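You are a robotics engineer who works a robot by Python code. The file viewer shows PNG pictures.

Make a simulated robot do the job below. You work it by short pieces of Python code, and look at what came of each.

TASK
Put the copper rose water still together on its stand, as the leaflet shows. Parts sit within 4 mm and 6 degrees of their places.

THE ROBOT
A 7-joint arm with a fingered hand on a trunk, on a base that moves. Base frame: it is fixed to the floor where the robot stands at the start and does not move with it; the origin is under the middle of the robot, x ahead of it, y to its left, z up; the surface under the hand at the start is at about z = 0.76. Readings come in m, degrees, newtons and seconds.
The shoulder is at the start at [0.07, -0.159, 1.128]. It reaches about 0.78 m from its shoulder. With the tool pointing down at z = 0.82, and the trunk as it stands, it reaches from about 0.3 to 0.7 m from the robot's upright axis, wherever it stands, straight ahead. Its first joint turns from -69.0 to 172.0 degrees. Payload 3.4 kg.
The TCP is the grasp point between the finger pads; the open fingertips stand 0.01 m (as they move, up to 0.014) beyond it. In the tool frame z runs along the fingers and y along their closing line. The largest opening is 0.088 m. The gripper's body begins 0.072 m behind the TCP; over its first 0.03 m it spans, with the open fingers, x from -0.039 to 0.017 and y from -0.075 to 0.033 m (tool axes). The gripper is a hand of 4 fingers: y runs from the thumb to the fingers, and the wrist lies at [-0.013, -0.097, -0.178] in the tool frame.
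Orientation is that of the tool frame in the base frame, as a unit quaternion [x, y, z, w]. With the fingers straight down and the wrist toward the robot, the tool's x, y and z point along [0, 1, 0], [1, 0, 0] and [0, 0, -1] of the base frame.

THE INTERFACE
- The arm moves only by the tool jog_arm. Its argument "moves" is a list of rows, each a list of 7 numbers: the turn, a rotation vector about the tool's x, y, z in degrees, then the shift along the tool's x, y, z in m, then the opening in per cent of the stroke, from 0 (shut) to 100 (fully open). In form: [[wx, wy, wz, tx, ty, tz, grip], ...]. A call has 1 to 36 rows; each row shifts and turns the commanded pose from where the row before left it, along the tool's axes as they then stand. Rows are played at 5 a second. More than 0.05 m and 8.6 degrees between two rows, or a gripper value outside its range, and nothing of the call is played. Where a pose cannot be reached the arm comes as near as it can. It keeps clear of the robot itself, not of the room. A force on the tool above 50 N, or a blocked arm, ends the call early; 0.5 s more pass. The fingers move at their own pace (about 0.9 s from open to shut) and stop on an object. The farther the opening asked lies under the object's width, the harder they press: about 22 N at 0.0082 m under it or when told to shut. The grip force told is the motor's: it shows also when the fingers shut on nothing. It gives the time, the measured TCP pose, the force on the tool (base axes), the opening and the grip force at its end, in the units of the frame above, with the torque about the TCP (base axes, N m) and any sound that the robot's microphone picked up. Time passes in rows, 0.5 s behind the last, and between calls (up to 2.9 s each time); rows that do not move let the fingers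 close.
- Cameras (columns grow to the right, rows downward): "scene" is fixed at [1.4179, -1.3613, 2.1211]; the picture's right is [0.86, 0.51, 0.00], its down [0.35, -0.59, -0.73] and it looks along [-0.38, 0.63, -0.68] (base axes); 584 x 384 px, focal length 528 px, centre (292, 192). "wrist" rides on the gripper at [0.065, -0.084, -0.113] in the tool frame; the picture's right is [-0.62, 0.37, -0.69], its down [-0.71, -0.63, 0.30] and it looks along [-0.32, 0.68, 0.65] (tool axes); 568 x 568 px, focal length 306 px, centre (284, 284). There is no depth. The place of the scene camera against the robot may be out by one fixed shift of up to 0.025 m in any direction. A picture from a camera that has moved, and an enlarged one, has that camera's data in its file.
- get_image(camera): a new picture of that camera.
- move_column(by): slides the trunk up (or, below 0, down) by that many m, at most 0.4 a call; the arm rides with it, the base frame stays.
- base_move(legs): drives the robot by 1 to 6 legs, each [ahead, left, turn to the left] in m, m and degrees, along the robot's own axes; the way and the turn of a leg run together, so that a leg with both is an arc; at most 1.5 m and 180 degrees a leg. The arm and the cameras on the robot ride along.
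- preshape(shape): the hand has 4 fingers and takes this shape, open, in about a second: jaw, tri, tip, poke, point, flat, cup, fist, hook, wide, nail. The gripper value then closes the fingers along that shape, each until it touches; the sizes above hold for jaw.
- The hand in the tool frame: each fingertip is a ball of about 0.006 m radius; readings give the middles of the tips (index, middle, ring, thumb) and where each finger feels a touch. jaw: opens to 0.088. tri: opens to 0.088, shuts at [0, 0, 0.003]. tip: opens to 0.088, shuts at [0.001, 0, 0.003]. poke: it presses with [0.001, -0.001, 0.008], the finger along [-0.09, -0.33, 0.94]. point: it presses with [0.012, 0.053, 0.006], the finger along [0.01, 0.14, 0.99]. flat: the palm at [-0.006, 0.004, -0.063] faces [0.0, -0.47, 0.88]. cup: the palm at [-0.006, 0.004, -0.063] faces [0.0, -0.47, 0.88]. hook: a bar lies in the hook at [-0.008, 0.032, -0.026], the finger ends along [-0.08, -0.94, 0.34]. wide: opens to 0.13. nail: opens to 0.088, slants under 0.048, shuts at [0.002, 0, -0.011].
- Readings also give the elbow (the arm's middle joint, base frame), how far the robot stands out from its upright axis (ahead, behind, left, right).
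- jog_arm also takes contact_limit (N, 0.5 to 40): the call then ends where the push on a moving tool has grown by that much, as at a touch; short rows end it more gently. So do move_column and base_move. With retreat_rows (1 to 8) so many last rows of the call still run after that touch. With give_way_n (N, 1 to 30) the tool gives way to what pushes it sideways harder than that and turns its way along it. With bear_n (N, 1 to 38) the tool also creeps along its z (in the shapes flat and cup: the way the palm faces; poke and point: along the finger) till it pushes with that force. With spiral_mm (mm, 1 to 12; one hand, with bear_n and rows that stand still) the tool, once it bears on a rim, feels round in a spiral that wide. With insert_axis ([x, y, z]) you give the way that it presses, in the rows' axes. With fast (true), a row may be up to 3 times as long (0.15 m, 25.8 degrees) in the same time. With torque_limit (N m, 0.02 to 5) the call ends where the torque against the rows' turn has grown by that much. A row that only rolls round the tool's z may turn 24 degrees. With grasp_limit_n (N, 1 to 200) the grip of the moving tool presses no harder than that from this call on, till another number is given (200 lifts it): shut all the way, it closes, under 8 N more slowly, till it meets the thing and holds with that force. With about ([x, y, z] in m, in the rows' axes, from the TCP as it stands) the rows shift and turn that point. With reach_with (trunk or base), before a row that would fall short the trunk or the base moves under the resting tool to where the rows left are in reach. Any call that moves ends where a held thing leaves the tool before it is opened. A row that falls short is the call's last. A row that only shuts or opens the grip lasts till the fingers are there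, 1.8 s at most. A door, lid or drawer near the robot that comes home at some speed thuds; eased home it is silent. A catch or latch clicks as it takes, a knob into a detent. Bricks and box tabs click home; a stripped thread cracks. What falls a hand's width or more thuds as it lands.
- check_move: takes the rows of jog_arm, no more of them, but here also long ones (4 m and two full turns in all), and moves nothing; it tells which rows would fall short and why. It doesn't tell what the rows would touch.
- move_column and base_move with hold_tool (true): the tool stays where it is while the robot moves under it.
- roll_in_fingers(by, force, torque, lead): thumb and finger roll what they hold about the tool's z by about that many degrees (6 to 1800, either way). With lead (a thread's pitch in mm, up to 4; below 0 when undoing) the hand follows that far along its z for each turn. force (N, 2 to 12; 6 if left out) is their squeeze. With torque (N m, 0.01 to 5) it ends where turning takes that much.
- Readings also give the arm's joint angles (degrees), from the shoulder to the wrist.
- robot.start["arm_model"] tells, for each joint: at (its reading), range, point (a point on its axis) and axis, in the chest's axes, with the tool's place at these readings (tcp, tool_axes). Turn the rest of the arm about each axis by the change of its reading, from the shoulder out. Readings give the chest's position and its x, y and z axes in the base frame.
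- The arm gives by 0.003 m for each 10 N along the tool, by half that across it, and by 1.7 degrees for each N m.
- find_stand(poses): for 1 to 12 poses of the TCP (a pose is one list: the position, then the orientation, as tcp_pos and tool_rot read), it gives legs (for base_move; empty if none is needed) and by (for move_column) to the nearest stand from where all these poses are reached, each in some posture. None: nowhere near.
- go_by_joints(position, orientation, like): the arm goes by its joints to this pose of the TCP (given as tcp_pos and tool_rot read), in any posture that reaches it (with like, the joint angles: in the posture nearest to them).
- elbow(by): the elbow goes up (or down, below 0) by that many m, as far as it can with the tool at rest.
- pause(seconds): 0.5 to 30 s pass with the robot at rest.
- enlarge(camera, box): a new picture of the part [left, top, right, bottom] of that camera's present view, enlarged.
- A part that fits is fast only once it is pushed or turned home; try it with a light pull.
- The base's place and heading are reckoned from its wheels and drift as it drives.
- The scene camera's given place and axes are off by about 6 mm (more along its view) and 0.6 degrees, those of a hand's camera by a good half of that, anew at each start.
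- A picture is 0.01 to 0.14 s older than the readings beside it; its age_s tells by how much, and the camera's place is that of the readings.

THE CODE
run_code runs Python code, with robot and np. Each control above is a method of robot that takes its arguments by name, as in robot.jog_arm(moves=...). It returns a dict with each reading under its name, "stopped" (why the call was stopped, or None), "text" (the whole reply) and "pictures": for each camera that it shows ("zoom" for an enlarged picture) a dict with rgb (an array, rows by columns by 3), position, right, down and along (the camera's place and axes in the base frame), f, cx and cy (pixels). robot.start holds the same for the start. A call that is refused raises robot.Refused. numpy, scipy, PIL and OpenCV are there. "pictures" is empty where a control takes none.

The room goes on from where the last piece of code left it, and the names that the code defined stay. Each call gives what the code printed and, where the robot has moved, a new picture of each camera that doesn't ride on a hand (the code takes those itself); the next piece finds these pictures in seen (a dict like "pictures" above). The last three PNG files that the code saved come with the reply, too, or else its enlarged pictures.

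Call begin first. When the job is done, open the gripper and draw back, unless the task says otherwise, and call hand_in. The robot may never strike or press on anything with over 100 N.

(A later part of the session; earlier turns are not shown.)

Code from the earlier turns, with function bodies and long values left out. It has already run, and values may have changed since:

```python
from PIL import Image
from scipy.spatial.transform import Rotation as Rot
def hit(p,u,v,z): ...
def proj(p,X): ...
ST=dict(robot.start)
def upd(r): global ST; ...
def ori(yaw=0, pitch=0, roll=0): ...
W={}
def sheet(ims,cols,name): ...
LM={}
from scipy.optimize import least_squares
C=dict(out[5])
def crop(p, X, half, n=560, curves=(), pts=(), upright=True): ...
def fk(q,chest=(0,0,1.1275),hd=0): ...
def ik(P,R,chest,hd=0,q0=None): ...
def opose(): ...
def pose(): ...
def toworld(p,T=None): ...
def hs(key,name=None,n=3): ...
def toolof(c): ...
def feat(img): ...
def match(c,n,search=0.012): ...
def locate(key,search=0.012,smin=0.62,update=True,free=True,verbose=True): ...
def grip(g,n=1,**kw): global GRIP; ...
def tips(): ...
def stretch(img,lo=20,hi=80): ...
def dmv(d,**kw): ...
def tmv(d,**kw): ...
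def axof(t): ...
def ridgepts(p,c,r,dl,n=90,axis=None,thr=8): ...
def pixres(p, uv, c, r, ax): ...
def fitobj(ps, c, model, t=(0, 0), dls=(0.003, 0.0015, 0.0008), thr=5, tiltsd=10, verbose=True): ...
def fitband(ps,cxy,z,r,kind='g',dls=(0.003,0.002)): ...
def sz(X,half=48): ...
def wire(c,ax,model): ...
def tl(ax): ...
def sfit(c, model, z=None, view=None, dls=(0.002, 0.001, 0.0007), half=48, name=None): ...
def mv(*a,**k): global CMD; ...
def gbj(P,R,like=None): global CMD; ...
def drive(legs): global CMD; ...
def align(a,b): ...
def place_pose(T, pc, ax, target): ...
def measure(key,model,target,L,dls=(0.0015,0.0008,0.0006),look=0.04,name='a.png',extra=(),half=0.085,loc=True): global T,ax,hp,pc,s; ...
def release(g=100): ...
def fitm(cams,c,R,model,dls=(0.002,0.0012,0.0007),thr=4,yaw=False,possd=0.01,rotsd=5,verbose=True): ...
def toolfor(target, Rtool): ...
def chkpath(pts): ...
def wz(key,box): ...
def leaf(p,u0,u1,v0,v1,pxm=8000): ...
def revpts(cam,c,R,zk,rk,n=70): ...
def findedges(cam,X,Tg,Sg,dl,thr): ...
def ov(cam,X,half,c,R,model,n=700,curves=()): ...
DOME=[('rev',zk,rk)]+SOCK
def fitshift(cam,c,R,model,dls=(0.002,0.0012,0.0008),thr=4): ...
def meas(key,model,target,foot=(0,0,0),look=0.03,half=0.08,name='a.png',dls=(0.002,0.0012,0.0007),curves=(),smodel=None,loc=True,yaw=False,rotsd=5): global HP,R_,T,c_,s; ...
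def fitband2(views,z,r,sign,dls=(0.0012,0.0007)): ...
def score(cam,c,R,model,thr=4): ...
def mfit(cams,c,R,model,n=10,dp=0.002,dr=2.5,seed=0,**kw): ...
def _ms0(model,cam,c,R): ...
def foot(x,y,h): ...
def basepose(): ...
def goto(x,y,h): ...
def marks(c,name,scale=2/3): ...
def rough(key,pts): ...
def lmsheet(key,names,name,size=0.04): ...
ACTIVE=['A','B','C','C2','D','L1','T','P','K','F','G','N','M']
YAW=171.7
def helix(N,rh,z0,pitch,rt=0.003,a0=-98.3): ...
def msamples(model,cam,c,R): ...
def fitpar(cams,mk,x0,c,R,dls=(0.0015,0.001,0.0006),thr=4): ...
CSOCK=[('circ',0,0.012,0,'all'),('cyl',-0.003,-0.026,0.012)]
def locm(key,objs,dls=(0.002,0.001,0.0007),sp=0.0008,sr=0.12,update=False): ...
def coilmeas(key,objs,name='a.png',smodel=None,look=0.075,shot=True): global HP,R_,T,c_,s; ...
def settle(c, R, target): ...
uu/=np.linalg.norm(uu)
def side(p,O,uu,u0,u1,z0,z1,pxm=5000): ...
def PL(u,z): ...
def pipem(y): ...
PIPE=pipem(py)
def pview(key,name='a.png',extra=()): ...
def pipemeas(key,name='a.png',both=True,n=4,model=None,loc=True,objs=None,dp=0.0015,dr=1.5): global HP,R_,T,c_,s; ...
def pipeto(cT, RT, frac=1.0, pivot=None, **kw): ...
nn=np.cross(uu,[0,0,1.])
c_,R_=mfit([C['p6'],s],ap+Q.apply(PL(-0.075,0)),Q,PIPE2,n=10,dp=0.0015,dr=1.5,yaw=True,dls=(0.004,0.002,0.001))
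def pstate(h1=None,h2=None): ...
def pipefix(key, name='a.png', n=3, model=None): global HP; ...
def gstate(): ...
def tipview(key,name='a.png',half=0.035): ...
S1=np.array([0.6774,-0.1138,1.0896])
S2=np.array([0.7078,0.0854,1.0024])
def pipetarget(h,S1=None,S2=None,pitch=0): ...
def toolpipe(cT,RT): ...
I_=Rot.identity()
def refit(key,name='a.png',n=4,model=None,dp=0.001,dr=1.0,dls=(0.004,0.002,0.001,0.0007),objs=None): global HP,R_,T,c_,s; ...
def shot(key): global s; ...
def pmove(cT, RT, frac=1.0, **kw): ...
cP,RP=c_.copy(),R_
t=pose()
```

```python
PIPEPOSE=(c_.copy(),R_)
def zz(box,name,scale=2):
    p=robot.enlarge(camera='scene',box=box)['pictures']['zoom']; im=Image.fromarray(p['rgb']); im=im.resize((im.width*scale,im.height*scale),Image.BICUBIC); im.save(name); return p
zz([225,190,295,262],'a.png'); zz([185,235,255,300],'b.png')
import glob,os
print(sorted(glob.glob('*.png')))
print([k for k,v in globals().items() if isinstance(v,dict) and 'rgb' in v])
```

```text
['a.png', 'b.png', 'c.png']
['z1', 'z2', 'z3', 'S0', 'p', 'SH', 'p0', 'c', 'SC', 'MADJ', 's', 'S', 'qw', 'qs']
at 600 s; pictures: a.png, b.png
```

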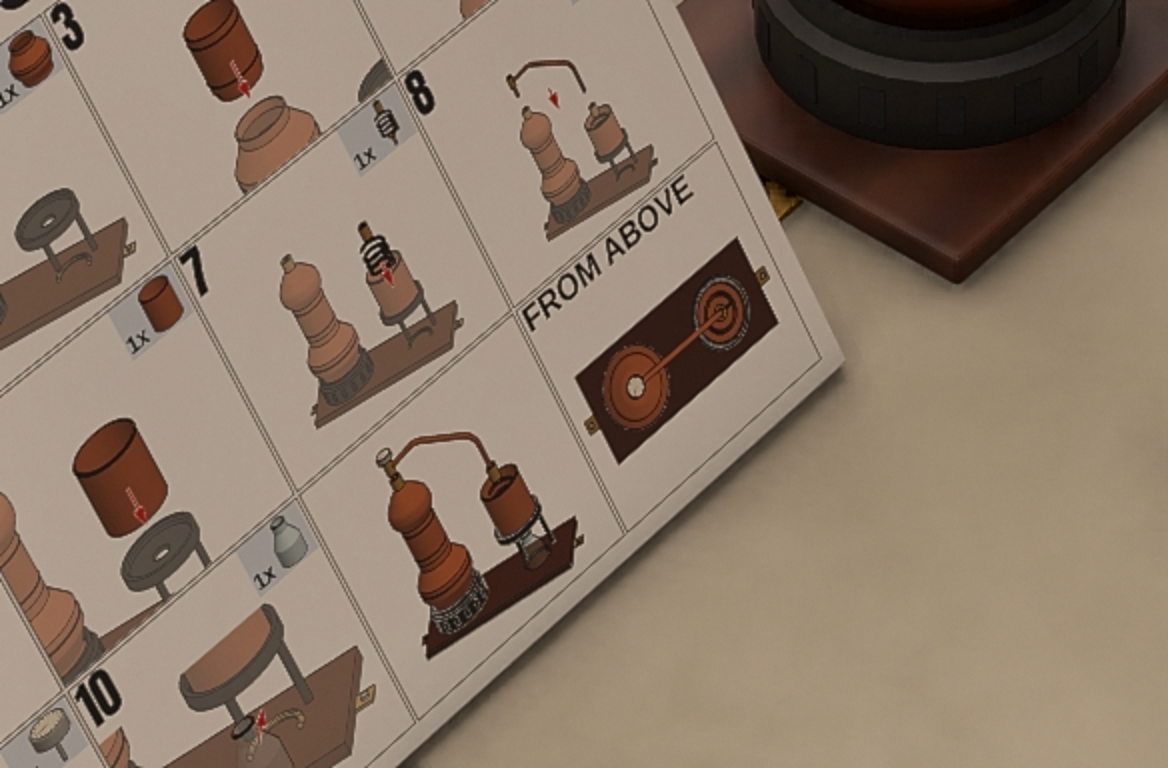

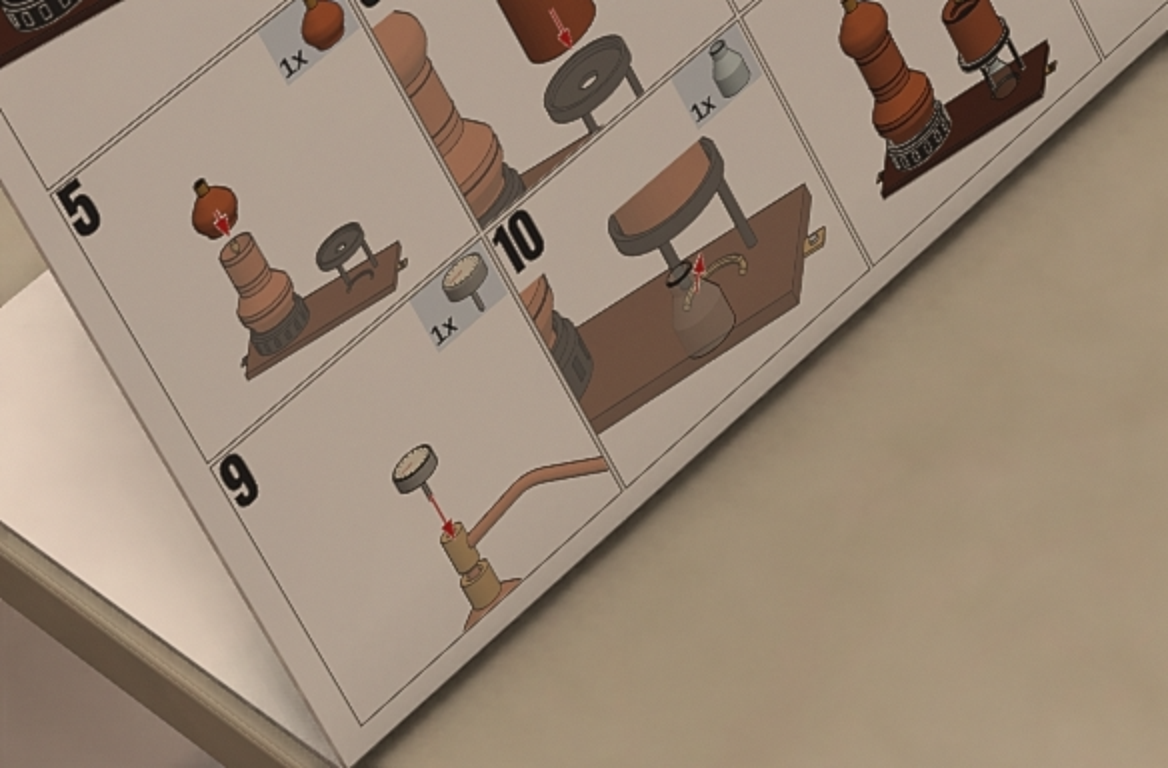

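```python
print(ACTIVE)
if 'P' in ACTIVE: ACTIVE.remove('P')
dmv([0.01,0,0.03],step=0.015,quiet=True)
print(chkpath([(np.array([0.86,-0.06,1.17]),ori(YAW))]))
mv([0.86,-0.06,1.17],ori(YAW),step=0.025,grip=62)
bx,by,bh=basepose()
TH=np.array(LM['T']); PT=PIPEPOSE[0]
for dx,dy in [(0,0),(-0.03,-0.05),(-0.03,-0.1),(-0.05,-0.1)]:
  for q0 in ([164.9,7.5,-8.4,114.8,9.7,-12.9,-20.5],ST['joint angles']):
    ch=np.array([bx+dx,by+dy,1.175]); out=[]
    q=q0
    for P in (TH,TH+[0,0,0.15],TH+[-0.06,0,0.37],PT+[0,0,0.06]):
        q,e,_=ik(P,ori(YAW),ch,bh,q); out.append((np.round(q).astype(int).tolist(),round(float(e),1)))
    print(dx,dy,out)
s=sz(TH,half=24); crop(s,TH,0.04,800)['im'].save('a.png')
```

```text
['A', 'B', 'C', 'C2', 'D', 'L1', 'T', 'P', 'F', 'G', 'N', 'M']
True
t 604.2 world [ 0.8578 -0.0605  1.1696] err [-2.2 -0.5 -0.4] deg 0.37 F [-0.2, 0.0, 0.0] T [0.01, -0.04, 0.0] open 0.0521 gf 0.1 q [154, 24, 49, 109, -72, -56, 70] stop None
    ["joints allow a turn about the tool's z of: [120.0, -150.0]"]
0 0 [([118, -23, 26, 110, 48, 40, -22], 0.0), ([145, -9, 39, 122, 75, 35, -50], 0.0), ([147, 12, 59, 97, 109, 63, -105], 0.0), ([121, -5, 60, 36, 111, 68, -141], 0.1)]
0 0 [([99, 4, 44, 110, -138, -63, 130], 0.0), ([119, 14, 58, 122, -116, -67, 116], 0.0), ([130, 18, 79, 97, -88, -80, 78], 0.0), ([115, -3, 78, 36, -88, -74, 40], 0.1)]
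-0.03 -0.05 [([121, -23, 20, 120, 34, 42, -6], 0.0), ([160, -22, 28, 133, 46, 18, -12], 0.0), ([155, 21, 54, 109, 110, 60, -106], 0.0), ([130, 8, 55, 60, 112, 62, -135], 0.0)]
-0.03 -0.05 [([98, 15, 43, 121, -147, -67, 131], 0.0), ([120, 26, 56, 133, -122, -69, 116], 0.0), ([132, 30, 79, 109, -88, -81, 78], 0.0), ([119, 13, 77, 60, -89, -73, 47], 0.0)]
-0.03 -0.1 [([120, -16, 13, 124, 22, 44, -3], 0.0), ([157, -15, 20, 137, 30, 20, -6], 0.0), ([156, 30, 51, 112, 107, 60, -111], 0.0), ([131, 15, 54, 63, 111, 61, -139], 0.0)]
-0.03 -0.1 [([98, 27, 41, 124, -153, -64, 125], 0.0), ([122, 37, 51, 137, -126, -66, 109], 0.0), ([135, 39, 75, 112, -88, -78, 72], 0.0), ([120, 20, 74, 63, -87, -71, 43], 0.0)]
-0.05 -0.1 [([119, -16, 14, 128, 22, 47, -2], 0.0), ([158, -13, 21, 141, 30, 23, -6], 0.0), ([158, 32, 51, 116, 107, 61, -109], 0.0), ([134, 18, 53, 71, 110, 60, -135], 0.0)]
-0.05 -0.1 [([98, 28, 40, 128, -155, -67, 127], 0.0), ([122, 39, 51, 141, -127, -69, 111], 0.0), ([136, 41, 76, 116, -87, -80, 74], 0.0), ([122, 24, 74, 71, -88, -72, 47], 0.0)]
at 604 s; pictures: scene, a.png
```

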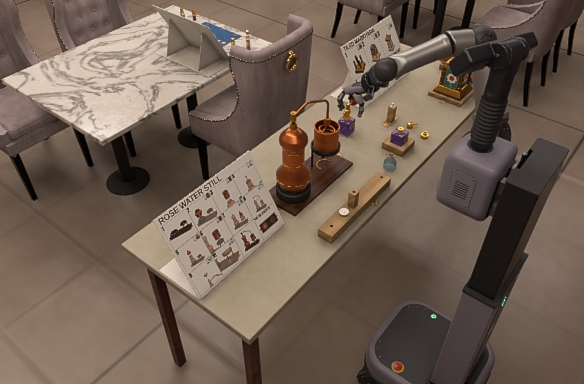

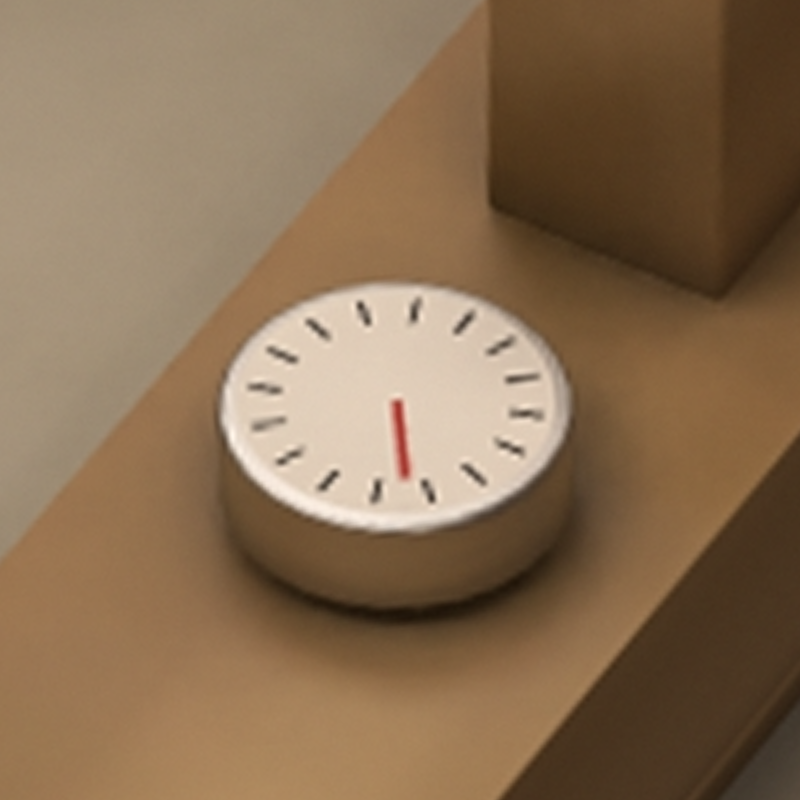

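```python
dmv([0.03,0,0],quiet=True)
goto(bx-0.025,by-0.07,bh)
Rth=Rot.from_rotvec(nn*3,degrees=True)*ori(YAW); print(np.round(Rth.apply([0,0,1]),3))
print(chkpath([(TH+[0,0,0.11],Rth),(TH+[0,0,-0.006],Rth)]))
mv(TH+[0,0,0.11],Rth,step=0.025,hold=1)
hs('t1','a.png'); locate('t1'); locate('t1',search=0.004); CMD=pose(); print(CMD[0])
```

```text
base [1.2539, -0.268, 172.0] None [0.509, 0.256, 0.253, 0.336]
[  1.304  -0.215 171.538]
[ 0.008  0.052 -0.999]
True
t 609.4 world [ 0.9059 -0.1456  0.9211] err [-0.3  2.  -1.3] deg 0.14 F [1.0, -0.3, -0.3] T [-0.01, -0.01, -0.01] open 0.0521 gf 0.2 q [132, 7, 37, 131, -125, -51, 132] stop None
    ["joints allow a turn about the tool's z of: [110.0, -170.0]"]
matches {'L1': (0.87, [np.float64(0.0), np.float64(0.5)]), 'T': (0.79, [np.float64(-0.4), np.float64(-0.2)]), 'G': (0.65, [np.float64(0.3), np.float64(-3.1)])}
shift mm [ 0.73 -0.18] yaw 0.066 noise [ 0.25 -0.08 -0.22] [-0.    0.05 -0.03] res {'L1': 0.3, 'T': 0.2, 'G': 0.2}
matches {'L1': (0.87, [np.float64(0.8), np.float64(-0.1)]), 'T': (0.8, [np.float64(0.2), np.float64(-0.4)]), 'G': (0.65, [np.float64(0.4), np.float64(-3.4)])}
shift mm [-0.01 -0.01] yaw 0.002 noise [ 0.25 -0.09 -0.22] [-0.01  0.05 -0.03] res {'L1': 0.3, 'T': 0.2, 'G': 0.2}
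[ 0.9065 -0.1458  0.9211]
at 609 s; pictures: scene, a.png
```

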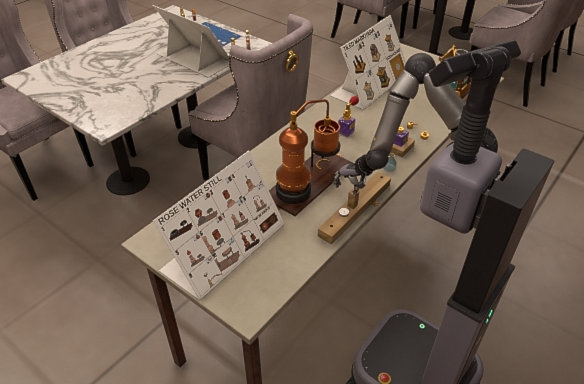

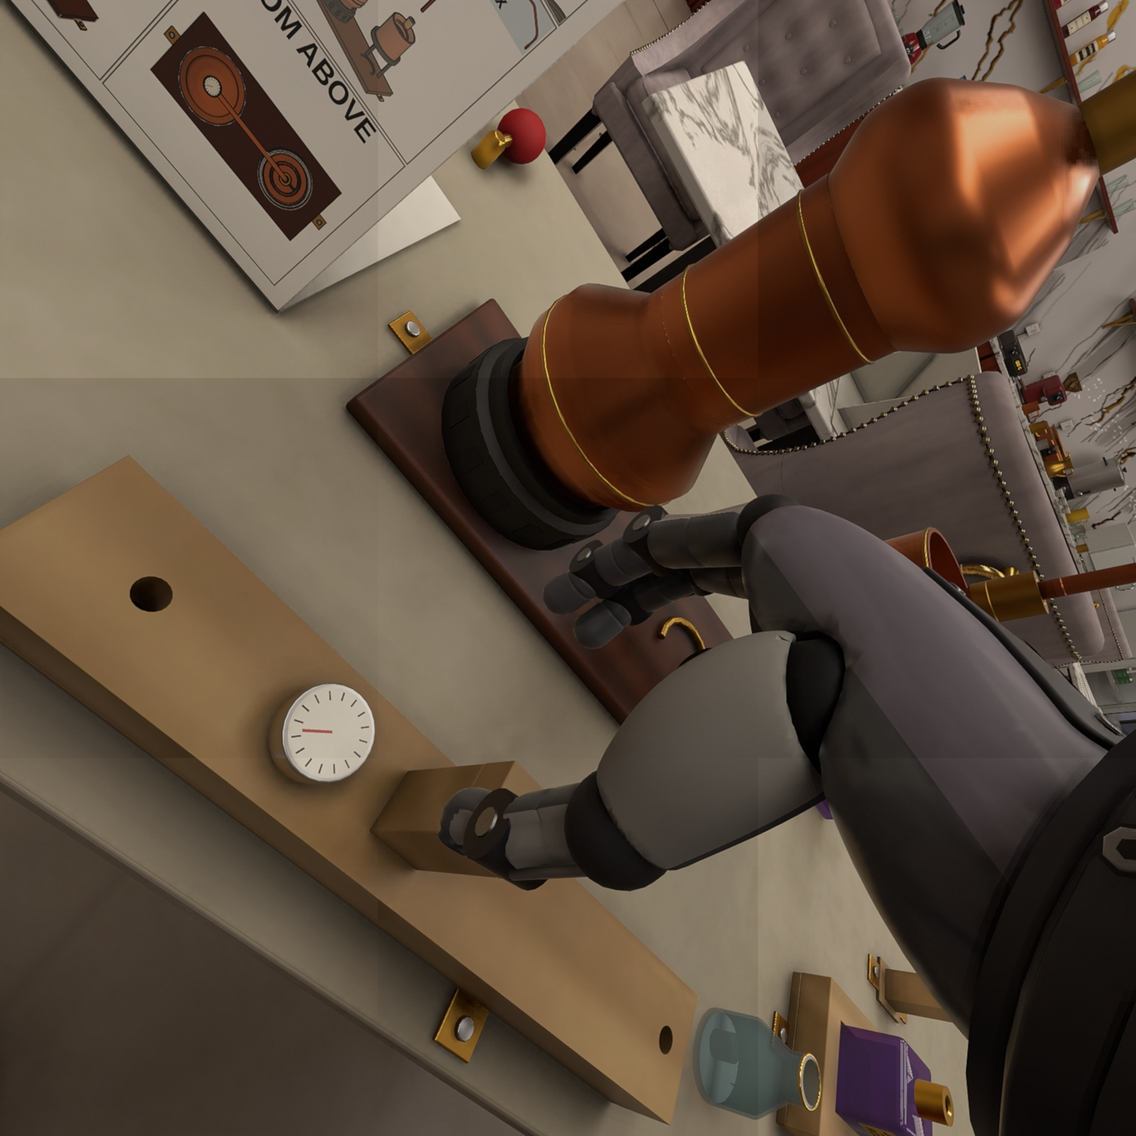

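```python
mv(TH+[0,0,0.03],Rth,step=0.012,contact_limit=4)
mv(TH+[0,0,0.012],Rth,step=0.005,hold=2,contact_limit=3); tips()
hs('t2'); locate('t2',free=False,search=0.004)
s=sz(TH+[0,0.01,0.03],half=36)
THM=[('circ',0,0.0172,0,'all'),('cyl',-0.002,-0.010,0.0176)]
cth,Rt_=mfit([C['t2'],s],TH,I_,THM,n=3,dp=0.001,dr=1,dls=(0.002,0.001,0.0007))
T=toolof(C['t2']); print('dial in tool',np.round(T[1].inv().apply(cth-T[0])*1000,1))
sheet([ov(q,TH+[0,0.01,0.03],0.07,cth,Rt_,THM,n=750) for q in (C['t2'],s)],2,'a.png')
```

```text
t 613.0 world [ 0.9083 -0.1467  0.8443] err [2.1 0.9 1.9] deg 0.18 F [-0.3, -0.5, -1.1] T [0.0, -0.02, 0.03] open 0.0521 gf 0.0 q [116, 3, 33, 124, -137, -56, 141] stop None
    ["joints allow a turn about the tool's z of: [80.0, -170.0]"]
t 614.9 world [ 0.9081 -0.1462  0.8249] err [2.  1.4 0.5] deg 0.12 F [0.17, 0.34, -0.02] T [-0.03, 0.0, -0.02] open 0.0521 gf 0.1 q [112, 2, 32, 122, -140, -57, 142] stop None
    ["joints allow a turn about the tool's z of: [80.0, -170.0]"]
open 0.0521 gf 0.1 [[7.4, 32.8, 2.8], [-7.2, 33.0, 2.5], [-21.4, -5.3, -47.8], [0.0, -33.6, 1.8]] {}
matches {'L1': (0.81, [np.float64(1.2), np.float64(1.7)]), 'T': (0.68, [np.float64(1.0), np.float64(1.5)])}
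shift mm [-0.37 -0.61] yaw 0.01 noise [-0.3  -0.78  0.09] [ 0.05 -0.02  0.01] res {'L1': 0.0, 'T': 0.2}
score 64.1
fit [ 0.9059 -0.1484  0.8124] axis deg [-0.52 -1.34] [[(43, 0.09), (8, 0.27)], [(43, 0.08), (9, 0.46)]]
dial in tool [ 2.1  0.9 12.2]
at 615 s; pictures: scene, a.png
```

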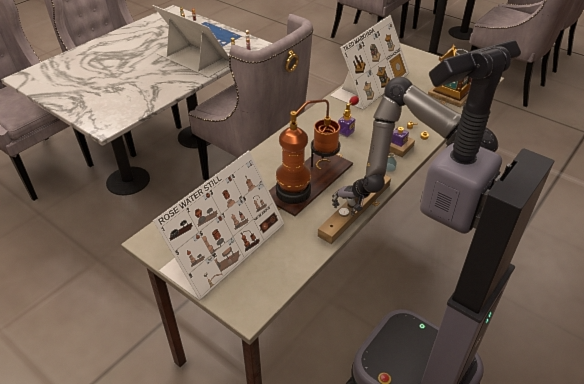

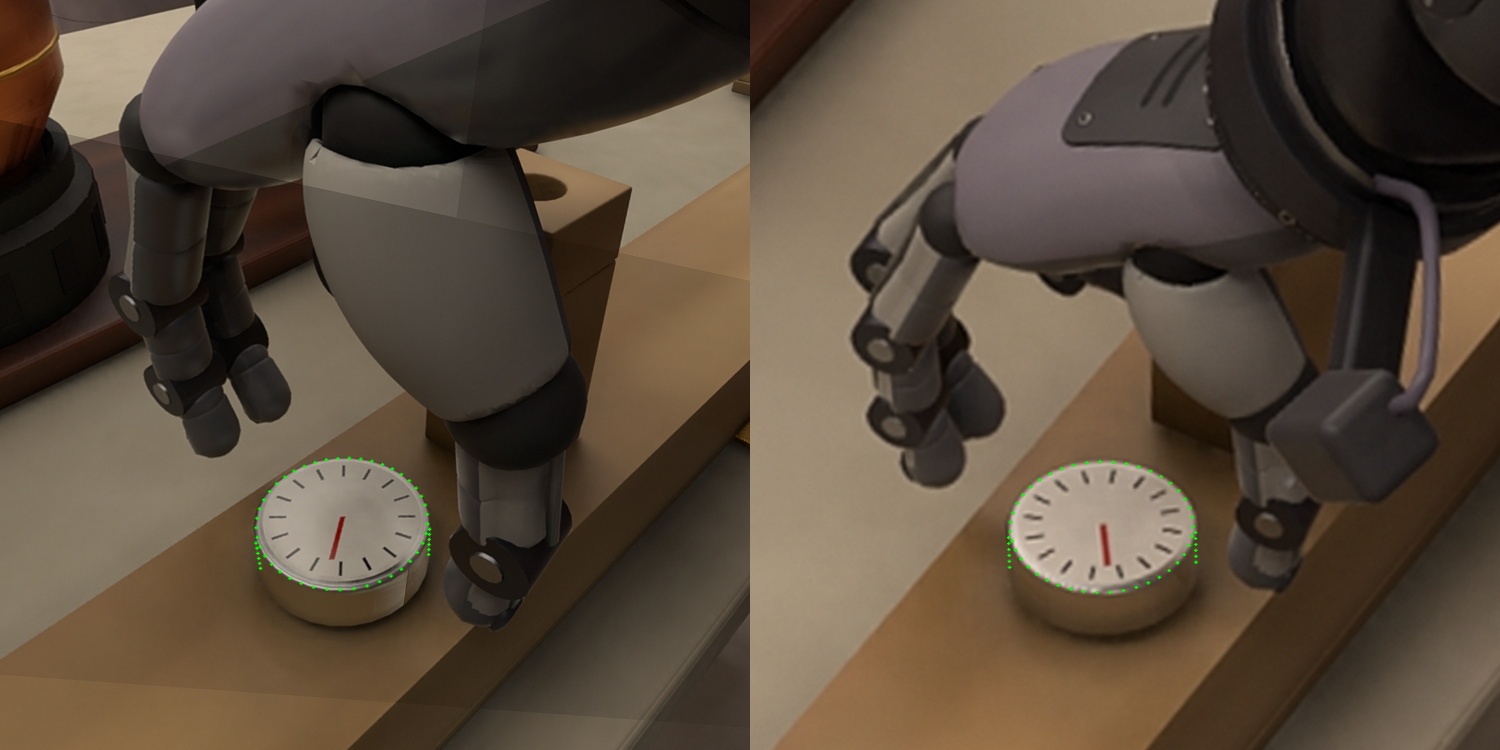

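```python
tmv([0.002,0.0007,0.005],step=0.003,quiet=True,contact_limit=3)
r=tmv([0,0,0.0095],step=0.002,hold=2,contact_limit=3)
hs('t3'); s=sz(TH,half=24)
c0,R0_=fitm([C['t3']],cth,I_,[THM[0]],dls=(0.003,0.0015,0.0007),rotsd=0.1)
T=toolof(C['t3']); print('dial in tool',np.round(T[1].inv().apply(c0-T[0])*1000,1))
if not r['stopped']:
    grip(0,n=5,grasp_limit_n=5); grip(0,n=3,grasp_limit_n=10); upd(robot.pause(seconds=0.6)); print(ST.get('mean force',ST['force'])); tips()
hs('t4'); s=sz(TH,half=24)
sheet([ov(q,TH,0.04,cth,I_,THM,n=750) for q in (C['t4'],s)],2,'a.png')
```

```text
t 617.9 world [ 0.9071 -0.1486  0.8101] err [1.8 0.2 0.3] deg 0.13 F [-0.32, -0.05, 0.14] T [0.04, 0.0, -0.02] open 0.0521 gf 0.0 q [109, 1, 31, 120, -141, -57, 143] stop None
    ["joints allow a turn about the tool's z of: [80.0, -170.0]"]
fit [ 0.9073 -0.149   0.8131] axis deg [-0.   -0.05] [[(43, 0.04)]]
dial in tool [ 0.2  0.1 -2.3]
[0.09, -0.18, 0.21]
open 0.0272 gf 10.1 [[7.9, 17.6, 4.1], [-7.9, 20.4, 3.7], [-20.7, -3.9, -55.3], [-0.6, -22.1, 2.8]] {'touch': [[0.0065, 0.016, 0.0036], [-0.0061, 0.0173, 0.003], None, [-0.0003, -0.0183, 0.0026]]}
at 621 s; pictures: scene, a.png
```

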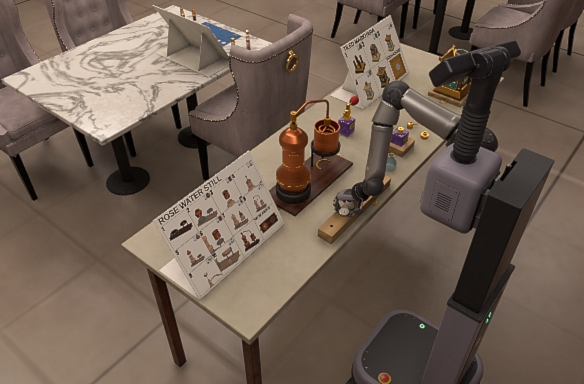

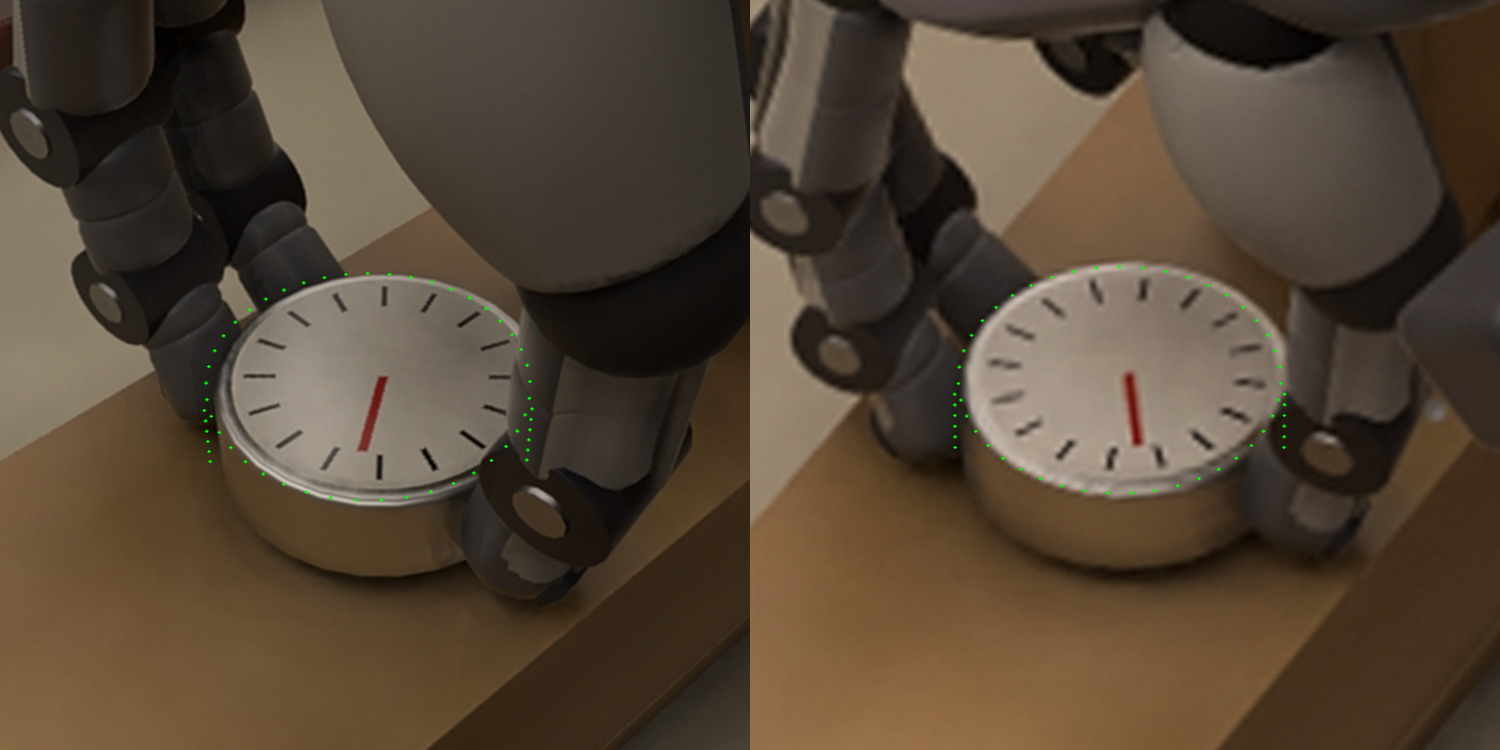

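```python
if 'T' in ACTIVE: ACTIVE.remove('T')
T=toolof(C['t4']); c0,R0_=fitm([C['t4']],cth,I_,[THM[0]],dls=(0.003,0.0015,0.0007),rotsd=0.1)
HP=(T[1].inv().apply(c0-T[0]),T[1].inv()*R0_)
dmv([0,0,0.012],step=0.002,ease=False,contact_limit=3); dmv([0,0,0.033],step=0.004,hold=2,contact_limit=3); tips()
hs('t5'); locate('t5',free=False,search=0.004,update=False); T=toolof(C['t5']); c0,R0_=T[0]+T[1].apply(HP[0]),T[1]*HP[1]
s=sz(c0-[0,0,0.015],half=24)
c_,R_=mfit([C['t5'],s],c0,R0_,THM,n=3,dp=0.001,dr=1,dls=(0.002,0.001,0.0007))
marks=[np.array([c_+R_.apply([0,0,-z]) for z in np.arange(0,0.0501,0.005)])]
sheet([ov(q,c_-[0,0,0.018],0.04,c_,R_,THM,n=750,curves=marks) for q in (C['t5'],s)],2,'a.png')
```

```text
fit [ 0.9083 -0.1488  0.8137] axis deg [-0.04 -0.01] [[(36, 0.05)]]
t 623.3 world [ 0.9057 -0.1504  0.8224] err [ 0.4 -1.6  0.6] deg 0.13 F [0.8, 0.3, 0.3] T [0.02, -0.01, -0.02] open 0.0281 gf 10.4 q [112, 2, 32, 121, -140, -57, 142] stop None
    ['touch: [[0.0064, 0.0162, 0.0039], [-0.0063, 0.0164, 0.0034], -, [-0.0002, -0.0183, 0.0023]]', "joints allow a turn about the tool's z of: [80.0, -170.0]"]
t 626.1 world [ 0.9074 -0.1511  0.8557] err [ 2.1 -2.4  0.9] deg 0.13 F [-0.07, -0.07, -0.21] T [-0.01, -0.02, -0.02] open 0.0274 gf 10.6 q [118, 4, 34, 125, -135, -56, 139] stop None
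    ['touch: [[0.0045, 0.0157, 0.0035], [-0.0066, 0.0169, 0.0043], -, [-0.0006, -0.0182, 0.0029]]', "joints allow a turn about the tool's z of: [80.0, -170.0]"]
open 0.0274 gf 10.6 [[7.7, 18.8, 3.3], [-6.4, 21.1, 3.7], [-20.7, -3.9, -55.3], [-1.6, -21.5, 2.0]] {'touch': [[0.0045, 0.0157, 0.0035], [-0.0066, 0.0169, 0.0043], None, [-0.0006, -0.0182, 0.0029]]}
matches {'L1': (0.84, [np.float64(2.3), np.float64(0.0)])}
too few landmarks
score 39.4
fit [ 0.9057 -0.147   0.8549] axis deg [-2.88  0.45] [[(39, 0.13), (7, 0.33)], [(43, 0.19), (9, 0.34)]]
at 626 s; pictures: scene, a.png
```

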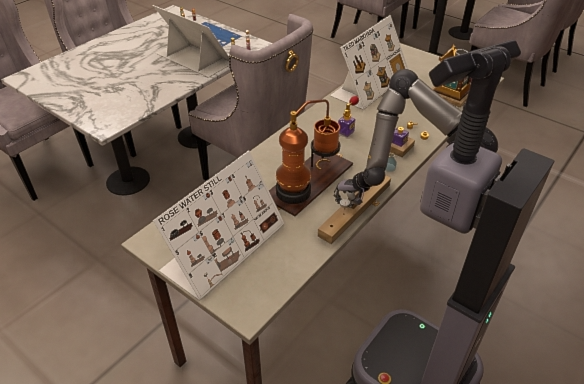

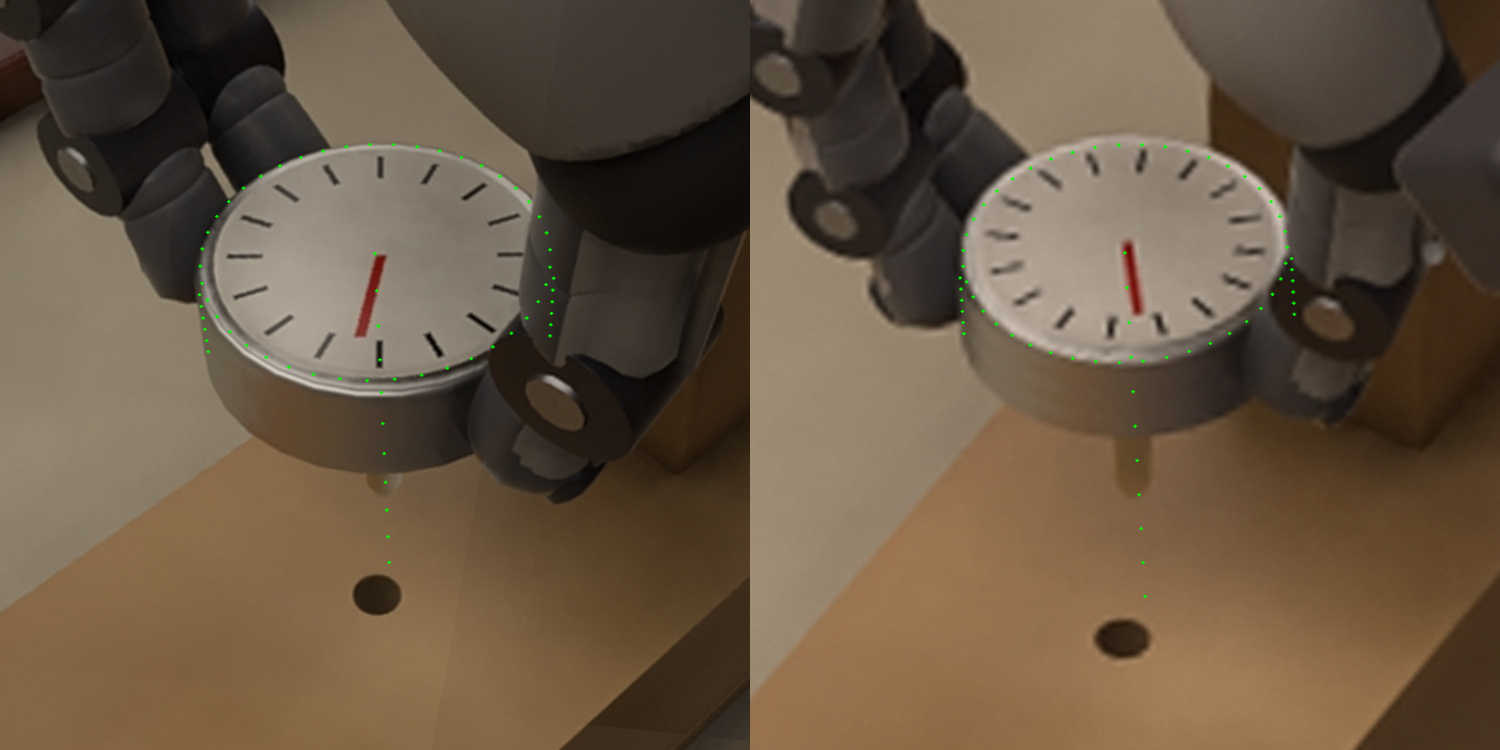

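```python
import cv2
from scipy import ndimage as ndi
def planeimg(cam,c,R,half=0.019,n=380):
    g=(np.arange(n)+0.5)/n*2*half-half; X,Y=np.meshgrid(g,g); P=c+R.apply(np.c_[X.ravel(),Y.ravel(),0*X.ravel()])
    uv=proj(cam,P); im=np.stack([ndi.map_coordinates(cam['rgb'][...,k].astype(float),[uv[:,1]-0.5,uv[:,0]-0.5],order=1).reshape(n,n) for k in range(3)],-1)
    return im,X,Y
def ticks(cam,c,R):
    im,X,Y=planeimg(cam,c,R); g=im[...,1]; bg=ndi.median_filter(g,31); d=(bg-g)/np.maximum(bg,1); rr=np.hypot(X,Y)
    m=(d>0.12)&(rr<0.0158)&(rr>0.009)&(bg>0.75*np.median(g[rr<0.009]))&(im[...,0]<1.45*im[...,1]); lab,k=ndi.label(m); out=[]
    for i in range(1,k+1):
        q=lab==i
        if 60<q.sum()<500:
            w=d[q]; out.append([(X[q]*w).sum()/w.sum(),(Y[q]*w).sum()/w.sum(),q.sum()])
    return np.array(out),im
ims=[]
for key in ('t1','t2'):
    c0,_=fitm([C[key]],TH,I_,[THM[0]],dls=(0.003,0.0015,0.0007),rotsd=0.05)
    c0=hit(C[key],proj(C[key],c0),0.8124) if False else c0
    o,im=ticks(C[key],c0,I_); print(np.round(np.c_[np.hypot(o[:,0],o[:,1])*1000,np.degrees(np.arctan2(o[:,1],o[:,0]))%22.5,o[:,2]],2).T); ims.append(Image.fromarray(im.astype(np.uint8)))
T=toolof(C['t5']); c0,R0_=T[0]+T[1].apply(HP[0]),T[1]*HP[1]
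o,im=ticks(C['t5'],c0,R0_); print(np.round(np.c_[np.hypot(o[:,0],o[:,1])*1000,np.degrees(np.arctan2(o[:,1],o[:,0]))%22.5,o[:,2]],2).T); ims.append(Image.fromarray(im.astype(np.uint8)))
sheet(ims,3,'a.png')
```

```text
fit [ 0.9065 -0.1492  0.8146] axis deg [-0.   -0.01] [[(43, 0.04)]]
[[ 12.78  12.53  12.92  12.66  10.04  12.81  12.53  13.16  12.89  13.23  13.    13.13  13.02  13.3   13.24  13.16  13.35]
 [ 13.31  13.56  12.7   14.41   4.66  12.7   15.2   12.98  16.09  13.77  15.72  13.71  15.61  14.03  15.19  14.37  14.44]
 [279.   273.   271.   268.    90.   272.   291.   302.   276.   288.   294.   284.   266.   276.   259.   271.   283.  ]]
fit [ 0.9063 -0.1488  0.8129] axis deg [-0.   -0.01] [[(43, 0.04)]]
[[ 12.65  15.26  12.28  12.93  12.33  13.05  12.31  15.59  13.37  12.58  13.53  12.8   13.44  12.98  13.58  13.26  13.37  13.44]
 [ 12.24   2.49  12.84  11.53  14.13  11.58  15.39  11.26  12.06  16.74  13.2   16.75  13.65  16.79  14.44  16.48  15.17  15.43]
 [262.   479.   256.   253.   269.   262.   282.    70.   283.   282.   277.   285.   282.   268.   264.   268.   271.   285.  ]]
[[ 12.43  11.96  12.7   12.    12.82  11.97  13.07  12.43  13.13  12.27  13.07  12.33  13.33  13.42  13.31  13.52]
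 [ 13.82  14.53  13.25  16.37  13.53  18.36  14.    20.18  14.84  20.27  14.77  19.75  15.14  18.38  15.85  16.56]
 [260.   246.   257.   262.   265.   265.   293.   275.   279.   188.   277.   158.   260.   268.   272.   288.  ]]
at 626 s; pictures: a.png
```

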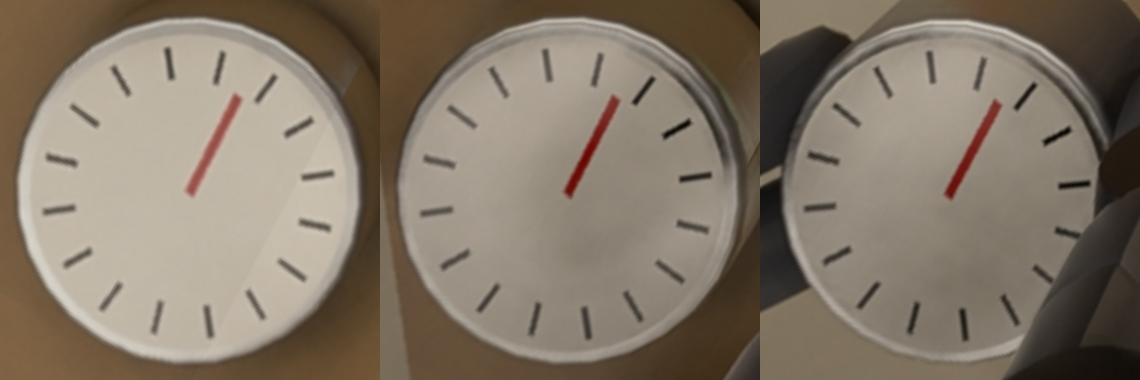

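```python
RTK=0.01305; PH=14.2; LS=0.036
def dialfit(cams,c,R,it=2,verbose=True):
    for _ in range(it):
        obs=[]
        for cam in cams:
            o,_im=ticks(cam,c,R)
            if len(o)<6: continue
            med=np.median(o[:,2]); o=o[(abs(o[:,2]/med-1)<0.2)&(abs(np.hypot(o[:,0],o[:,1])-RTK)<0.0016)]
            a=np.degrees(np.arctan2(o[:,1],o[:,0])); k=np.radians(np.round((a-PH)/22.5)*22.5+PH)
            obs.append((cam,proj(cam,c+R.apply(np.c_[o[:,:2],0*k])),RTK*np.c_[np.cos(k),np.sin(k),0*k],np.linalg.norm(c-cam['position'])/cam['f']*1000))
        def f(x): return np.concatenate([((proj(cam,c+x[:3]+(Rot.from_rotvec(x[3:])*R).apply(M_))-uv)*sc).ravel() for cam,uv,M_,sc in obs])
        o=least_squares(f,np.zeros(6),loss='soft_l1',f_scale=0.05,x_scale=1e-3); c,R=c+o.x[:3],Rot.from_rotvec(o.x[3:])*R
    if verbose: print('dial',np.round(c,4),np.round(R.as_rotvec(degrees=True),2),'n',[len(q[1]) for q in obs],'rms',np.round(np.sqrt(np.mean(o.fun**2)),3))
    return c,R
for key in ('t1','t2','t3','t4'): dialfit([C[key]],fitm([C[key]],TH,I_,[THM[0]],dls=(0.003,0.0015,0.0007),rotsd=0.05,verbose=False)[0],I_)
c_,R_=dialfit([C['t5']],c0,R0_); HP=(T[1].inv().apply(c_-T[0]),T[1].inv()*R_); print(np.round(HP[0]*1000,2))
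def toolpart(cT,RT=I_):
    Rt=RT*HP[1].inv(); return cT-Rt.apply(HP[0]),Rt
Pt,Rt=toolpart(PT+[0,0,LS+0.015]); print(Pt)
w1=CMD[0]+[0,-0.005,0.07]; w2=np.array([0.83,-0.135,Pt[2]+0.015])
print(chkpath([(w1,CMD[1]),(w2,Rt),(Pt+[0,0,0.015],Rt),(Pt-[0,0,0.04],Rt)]))
mv(w1,step=0.012,quiet=True); mv(w2,Rt,step=0.02,quiet=True); mv(Pt+[0,0,0.015],step=0.015,quiet=True); mv(Pt,step=0.005,hold=2,contact_limit=3); tips()
hs('t6','a.png')
```

```text
dial [ 0.9064 -0.149   0.815 ] [-1.26 -0.74  0.1 ] n [16] rms 0.078
dial [ 0.906  -0.1485  0.8131] [-0.73 -0.36  0.17] n [16] rms 0.051
dial [ 0.907  -0.1485  0.8133] [-0.61 -0.33  0.2 ] n [15] rms 0.055
dial [ 0.9077 -0.1483  0.8136] [-0.41 -1.4   0.96] n [14] rms 0.05
dial [ 0.9084 -0.1497  0.8583] [-0.96 -1.81  1.56] n [14] rms 0.05
[-0.82 -0.5  -2.56]
[ 0.6763 -0.1137  1.1772]
True
t 637.1 world [ 0.678  -0.1152  1.1786] err [ 1.8 -1.6  1.4] deg 0.2 F [-0.16, 0.16, -0.64] T [0.01, -0.01, -0.01] open 0.0272 gf 10.2 q [131, 8, 52, 62, -71, -61, 48] stop None
    ['touch: [[0.0064, 0.016, 0.0038], [-0.005, 0.0172, 0.0034], -, [-0.0007, -0.0182, 0.0032]]', "joints allow a turn about the tool's z of: [50.0, -70.0]"]
open 0.0272 gf 10.2 [[8.3, 19.2, 2.6], [-7.5, 20.2, 4.8], [-20.7, -3.9, -55.3], [0.9, -21.7, 2.5]] {'touch': [[0.0064, 0.016, 0.0038], [-0.005, 0.0172, 0.0034], None, [-0.0007, -0.0182, 0.0032]]}
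at 637 s; pictures: scene, a.png
```

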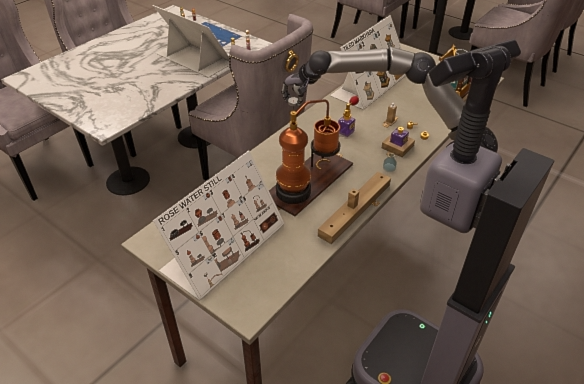

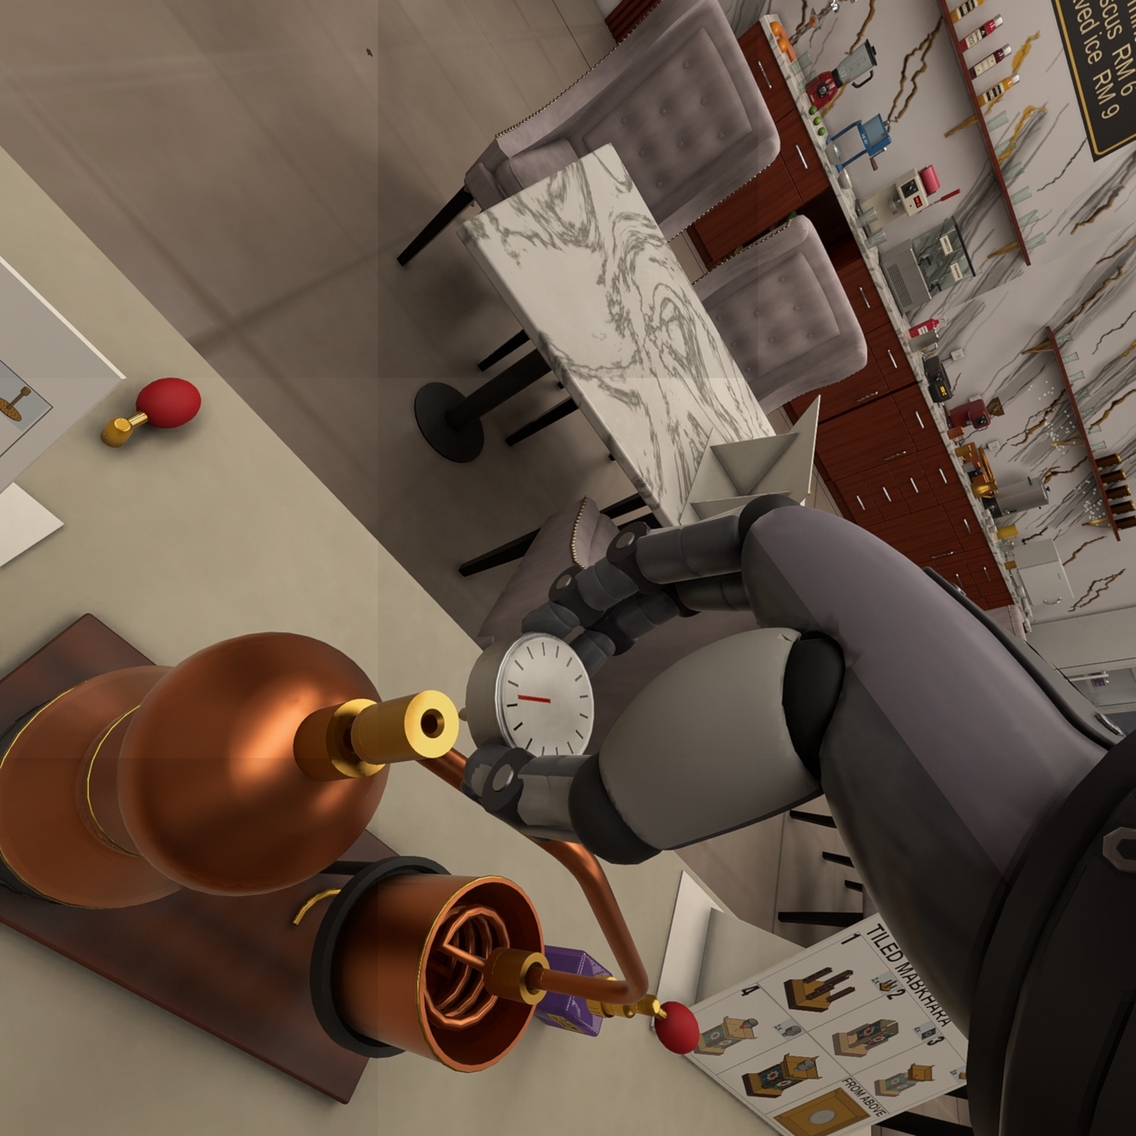

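```python
OBJ3=[(S1,I_,DOME[:1]),(S2,I_,CSOCK),(PIPEPOSE[0],PIPEPOSE[1],PIPE[2:5])]
def thmeas(key,name='a.png',new=True,objs=None):
    global T,c_,R_,HP,s
    if new: hs(key)
    C[key]=toworld(W[key]['odo']); locm(key,objs or OBJ3,dls=(0.005,0.003,0.0015,0.0008),sp=0.002,sr=0.2)
    T=toolof(C[key]); c0,R0_=T[0]+T[1].apply(HP[0]),T[1]*HP[1]; s=sz(PT+[0,0,0.02],half=20)
    cw,Rw=dialfit([C[key]],c0,R0_); cs,Rs=dialfit([s],cw,Rw); c_,R_=dialfit([C[key],s],cw,Rw)
    HP=(T[1].inv().apply(c_-T[0]),T[1].inv()*R_)
    print('T-pose',np.round((T[0]-pose()[0])*1000,1),'tip-hole mm',np.round((c_+R_.apply([0,0,-LS])-PT)*1000,1),'wrist only',np.round((cw+Rw.apply([0,0,-LS])-PT)*1000,1))
    a=np.linspace(0,2*np.pi,16)[:,None]; ring=np.c_[np.cos(a),np.sin(a),0*a]
    marks=[np.array([c_+R_.apply([0,0,-z]) for z in np.arange(0.02,LS+1e-4,0.002)]),PT+0.01*ring,PT+0.0045*ring]
    sheet([ov(q,PT+[0,0,0.018],0.035,c_,R_,THM[:1],n=750,curves=marks) for q in (C[key],s)],2,name)
thmeas('t6',new=False)
```

```text
locm shift [-0.38 -0.77 -1.04] rot [-0.14  0.1   0.16] [(48, 0.12), (50, 0.13), (84, 0.06)]
dial [ 0.6782 -0.1146  1.1798] [-0.53  1.24 -1.7 ] n [14] rms 0.064
dial [ 0.6812 -0.1195  1.1835] [-0.52  1.32 -1.61] n [13] rms 0.087
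dial [ 0.6783 -0.1147  1.1799] [-0.49  1.34 -1.64] n [14, 13] rms 0.085
T-pose [-0.2  0.8 -1. ] tip-hole mm [ 0.5 -1.9 15.1] wrist only [ 0.5 -1.8 15. ]
at 637 s; pictures: a.png
```

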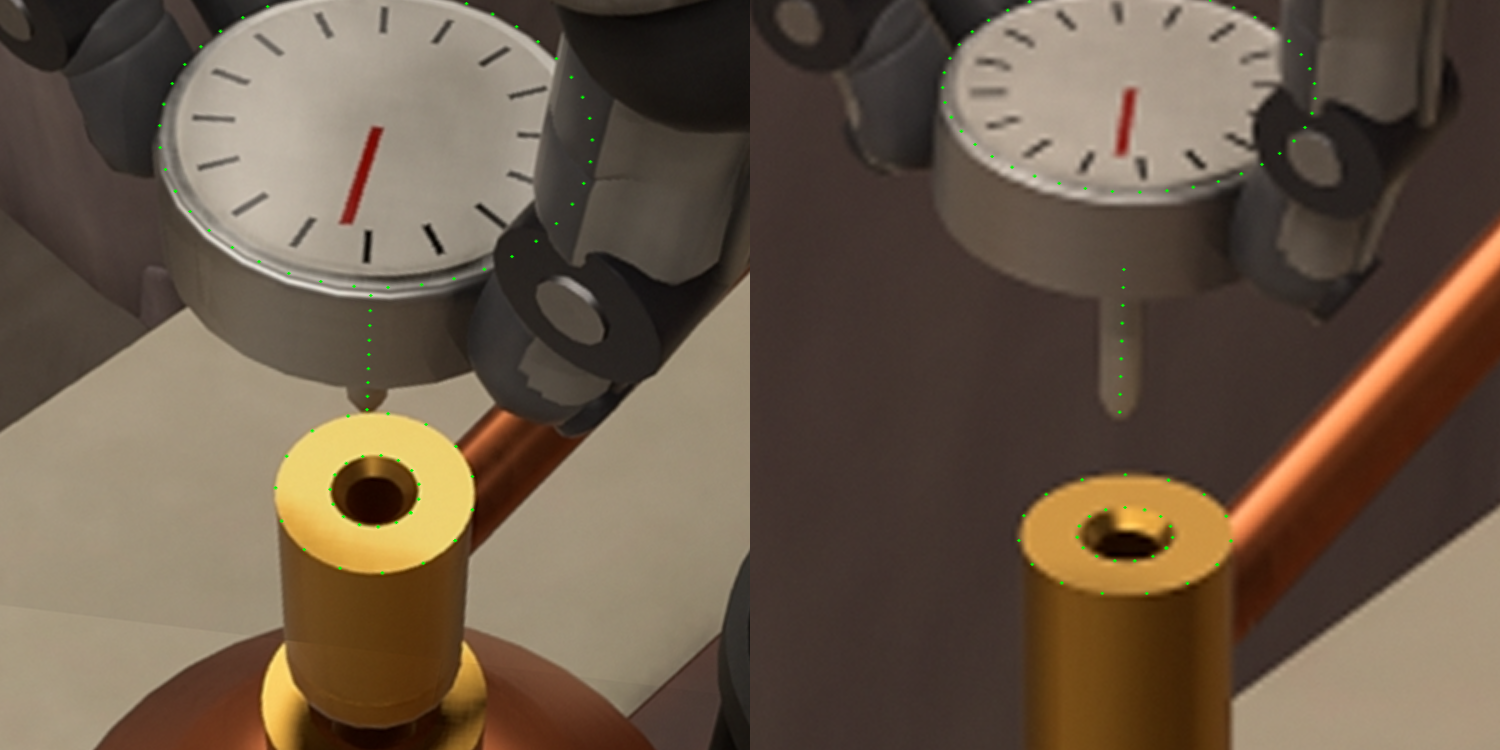

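```python
Pt,Rt=toolpart(PT+[0,0,LS+0.003])
mv(Pt,Rt,frm=T,step=0.002,hold=2,contact_limit=2.5)
thmeas('t7')
```

```text
t 639.5 world [ 0.6759 -0.1134  1.1663] err [-0.6 -0.6  0.8] deg 0.25 F [-0.09, 0.2, 0.25] T [0.04, -0.01, -0.01] open 0.0267 gf 9.8 q [130, 8, 52, 61, -70, -61, 45] stop None
    ['touch: [[0.0061, 0.0159, 0.0037], [-0.0042, 0.0176, 0.0033], -, [0.0004, -0.0182, 0.0034]]', "joints allow a turn about the tool's z of: [50.0, -60.0]"]
locm shift [-0.92  0.19 -0.48] rot [-0.12  0.05  0.12] [(48, 0.12), (51, 0.13), (79, 0.07)]
dial [ 0.6759 -0.113   1.1688] [ 1.33 -1.   -0.63] n [14] rms 0.053
dial [ 0.6775 -0.1156  1.1709] [ 1.59 -0.9  -0.53] n [13] rms 0.076
dial [ 0.676  -0.1131  1.169 ] [ 1.51 -0.96 -0.61] n [14, 13] rms 0.074
T-pose [-0.2  0.7  0.3] tip-hole mm [-0.3  1.   4.2] wrist only [-0.4  1.   4. ]
at 640 s; pictures: scene, a.png
```

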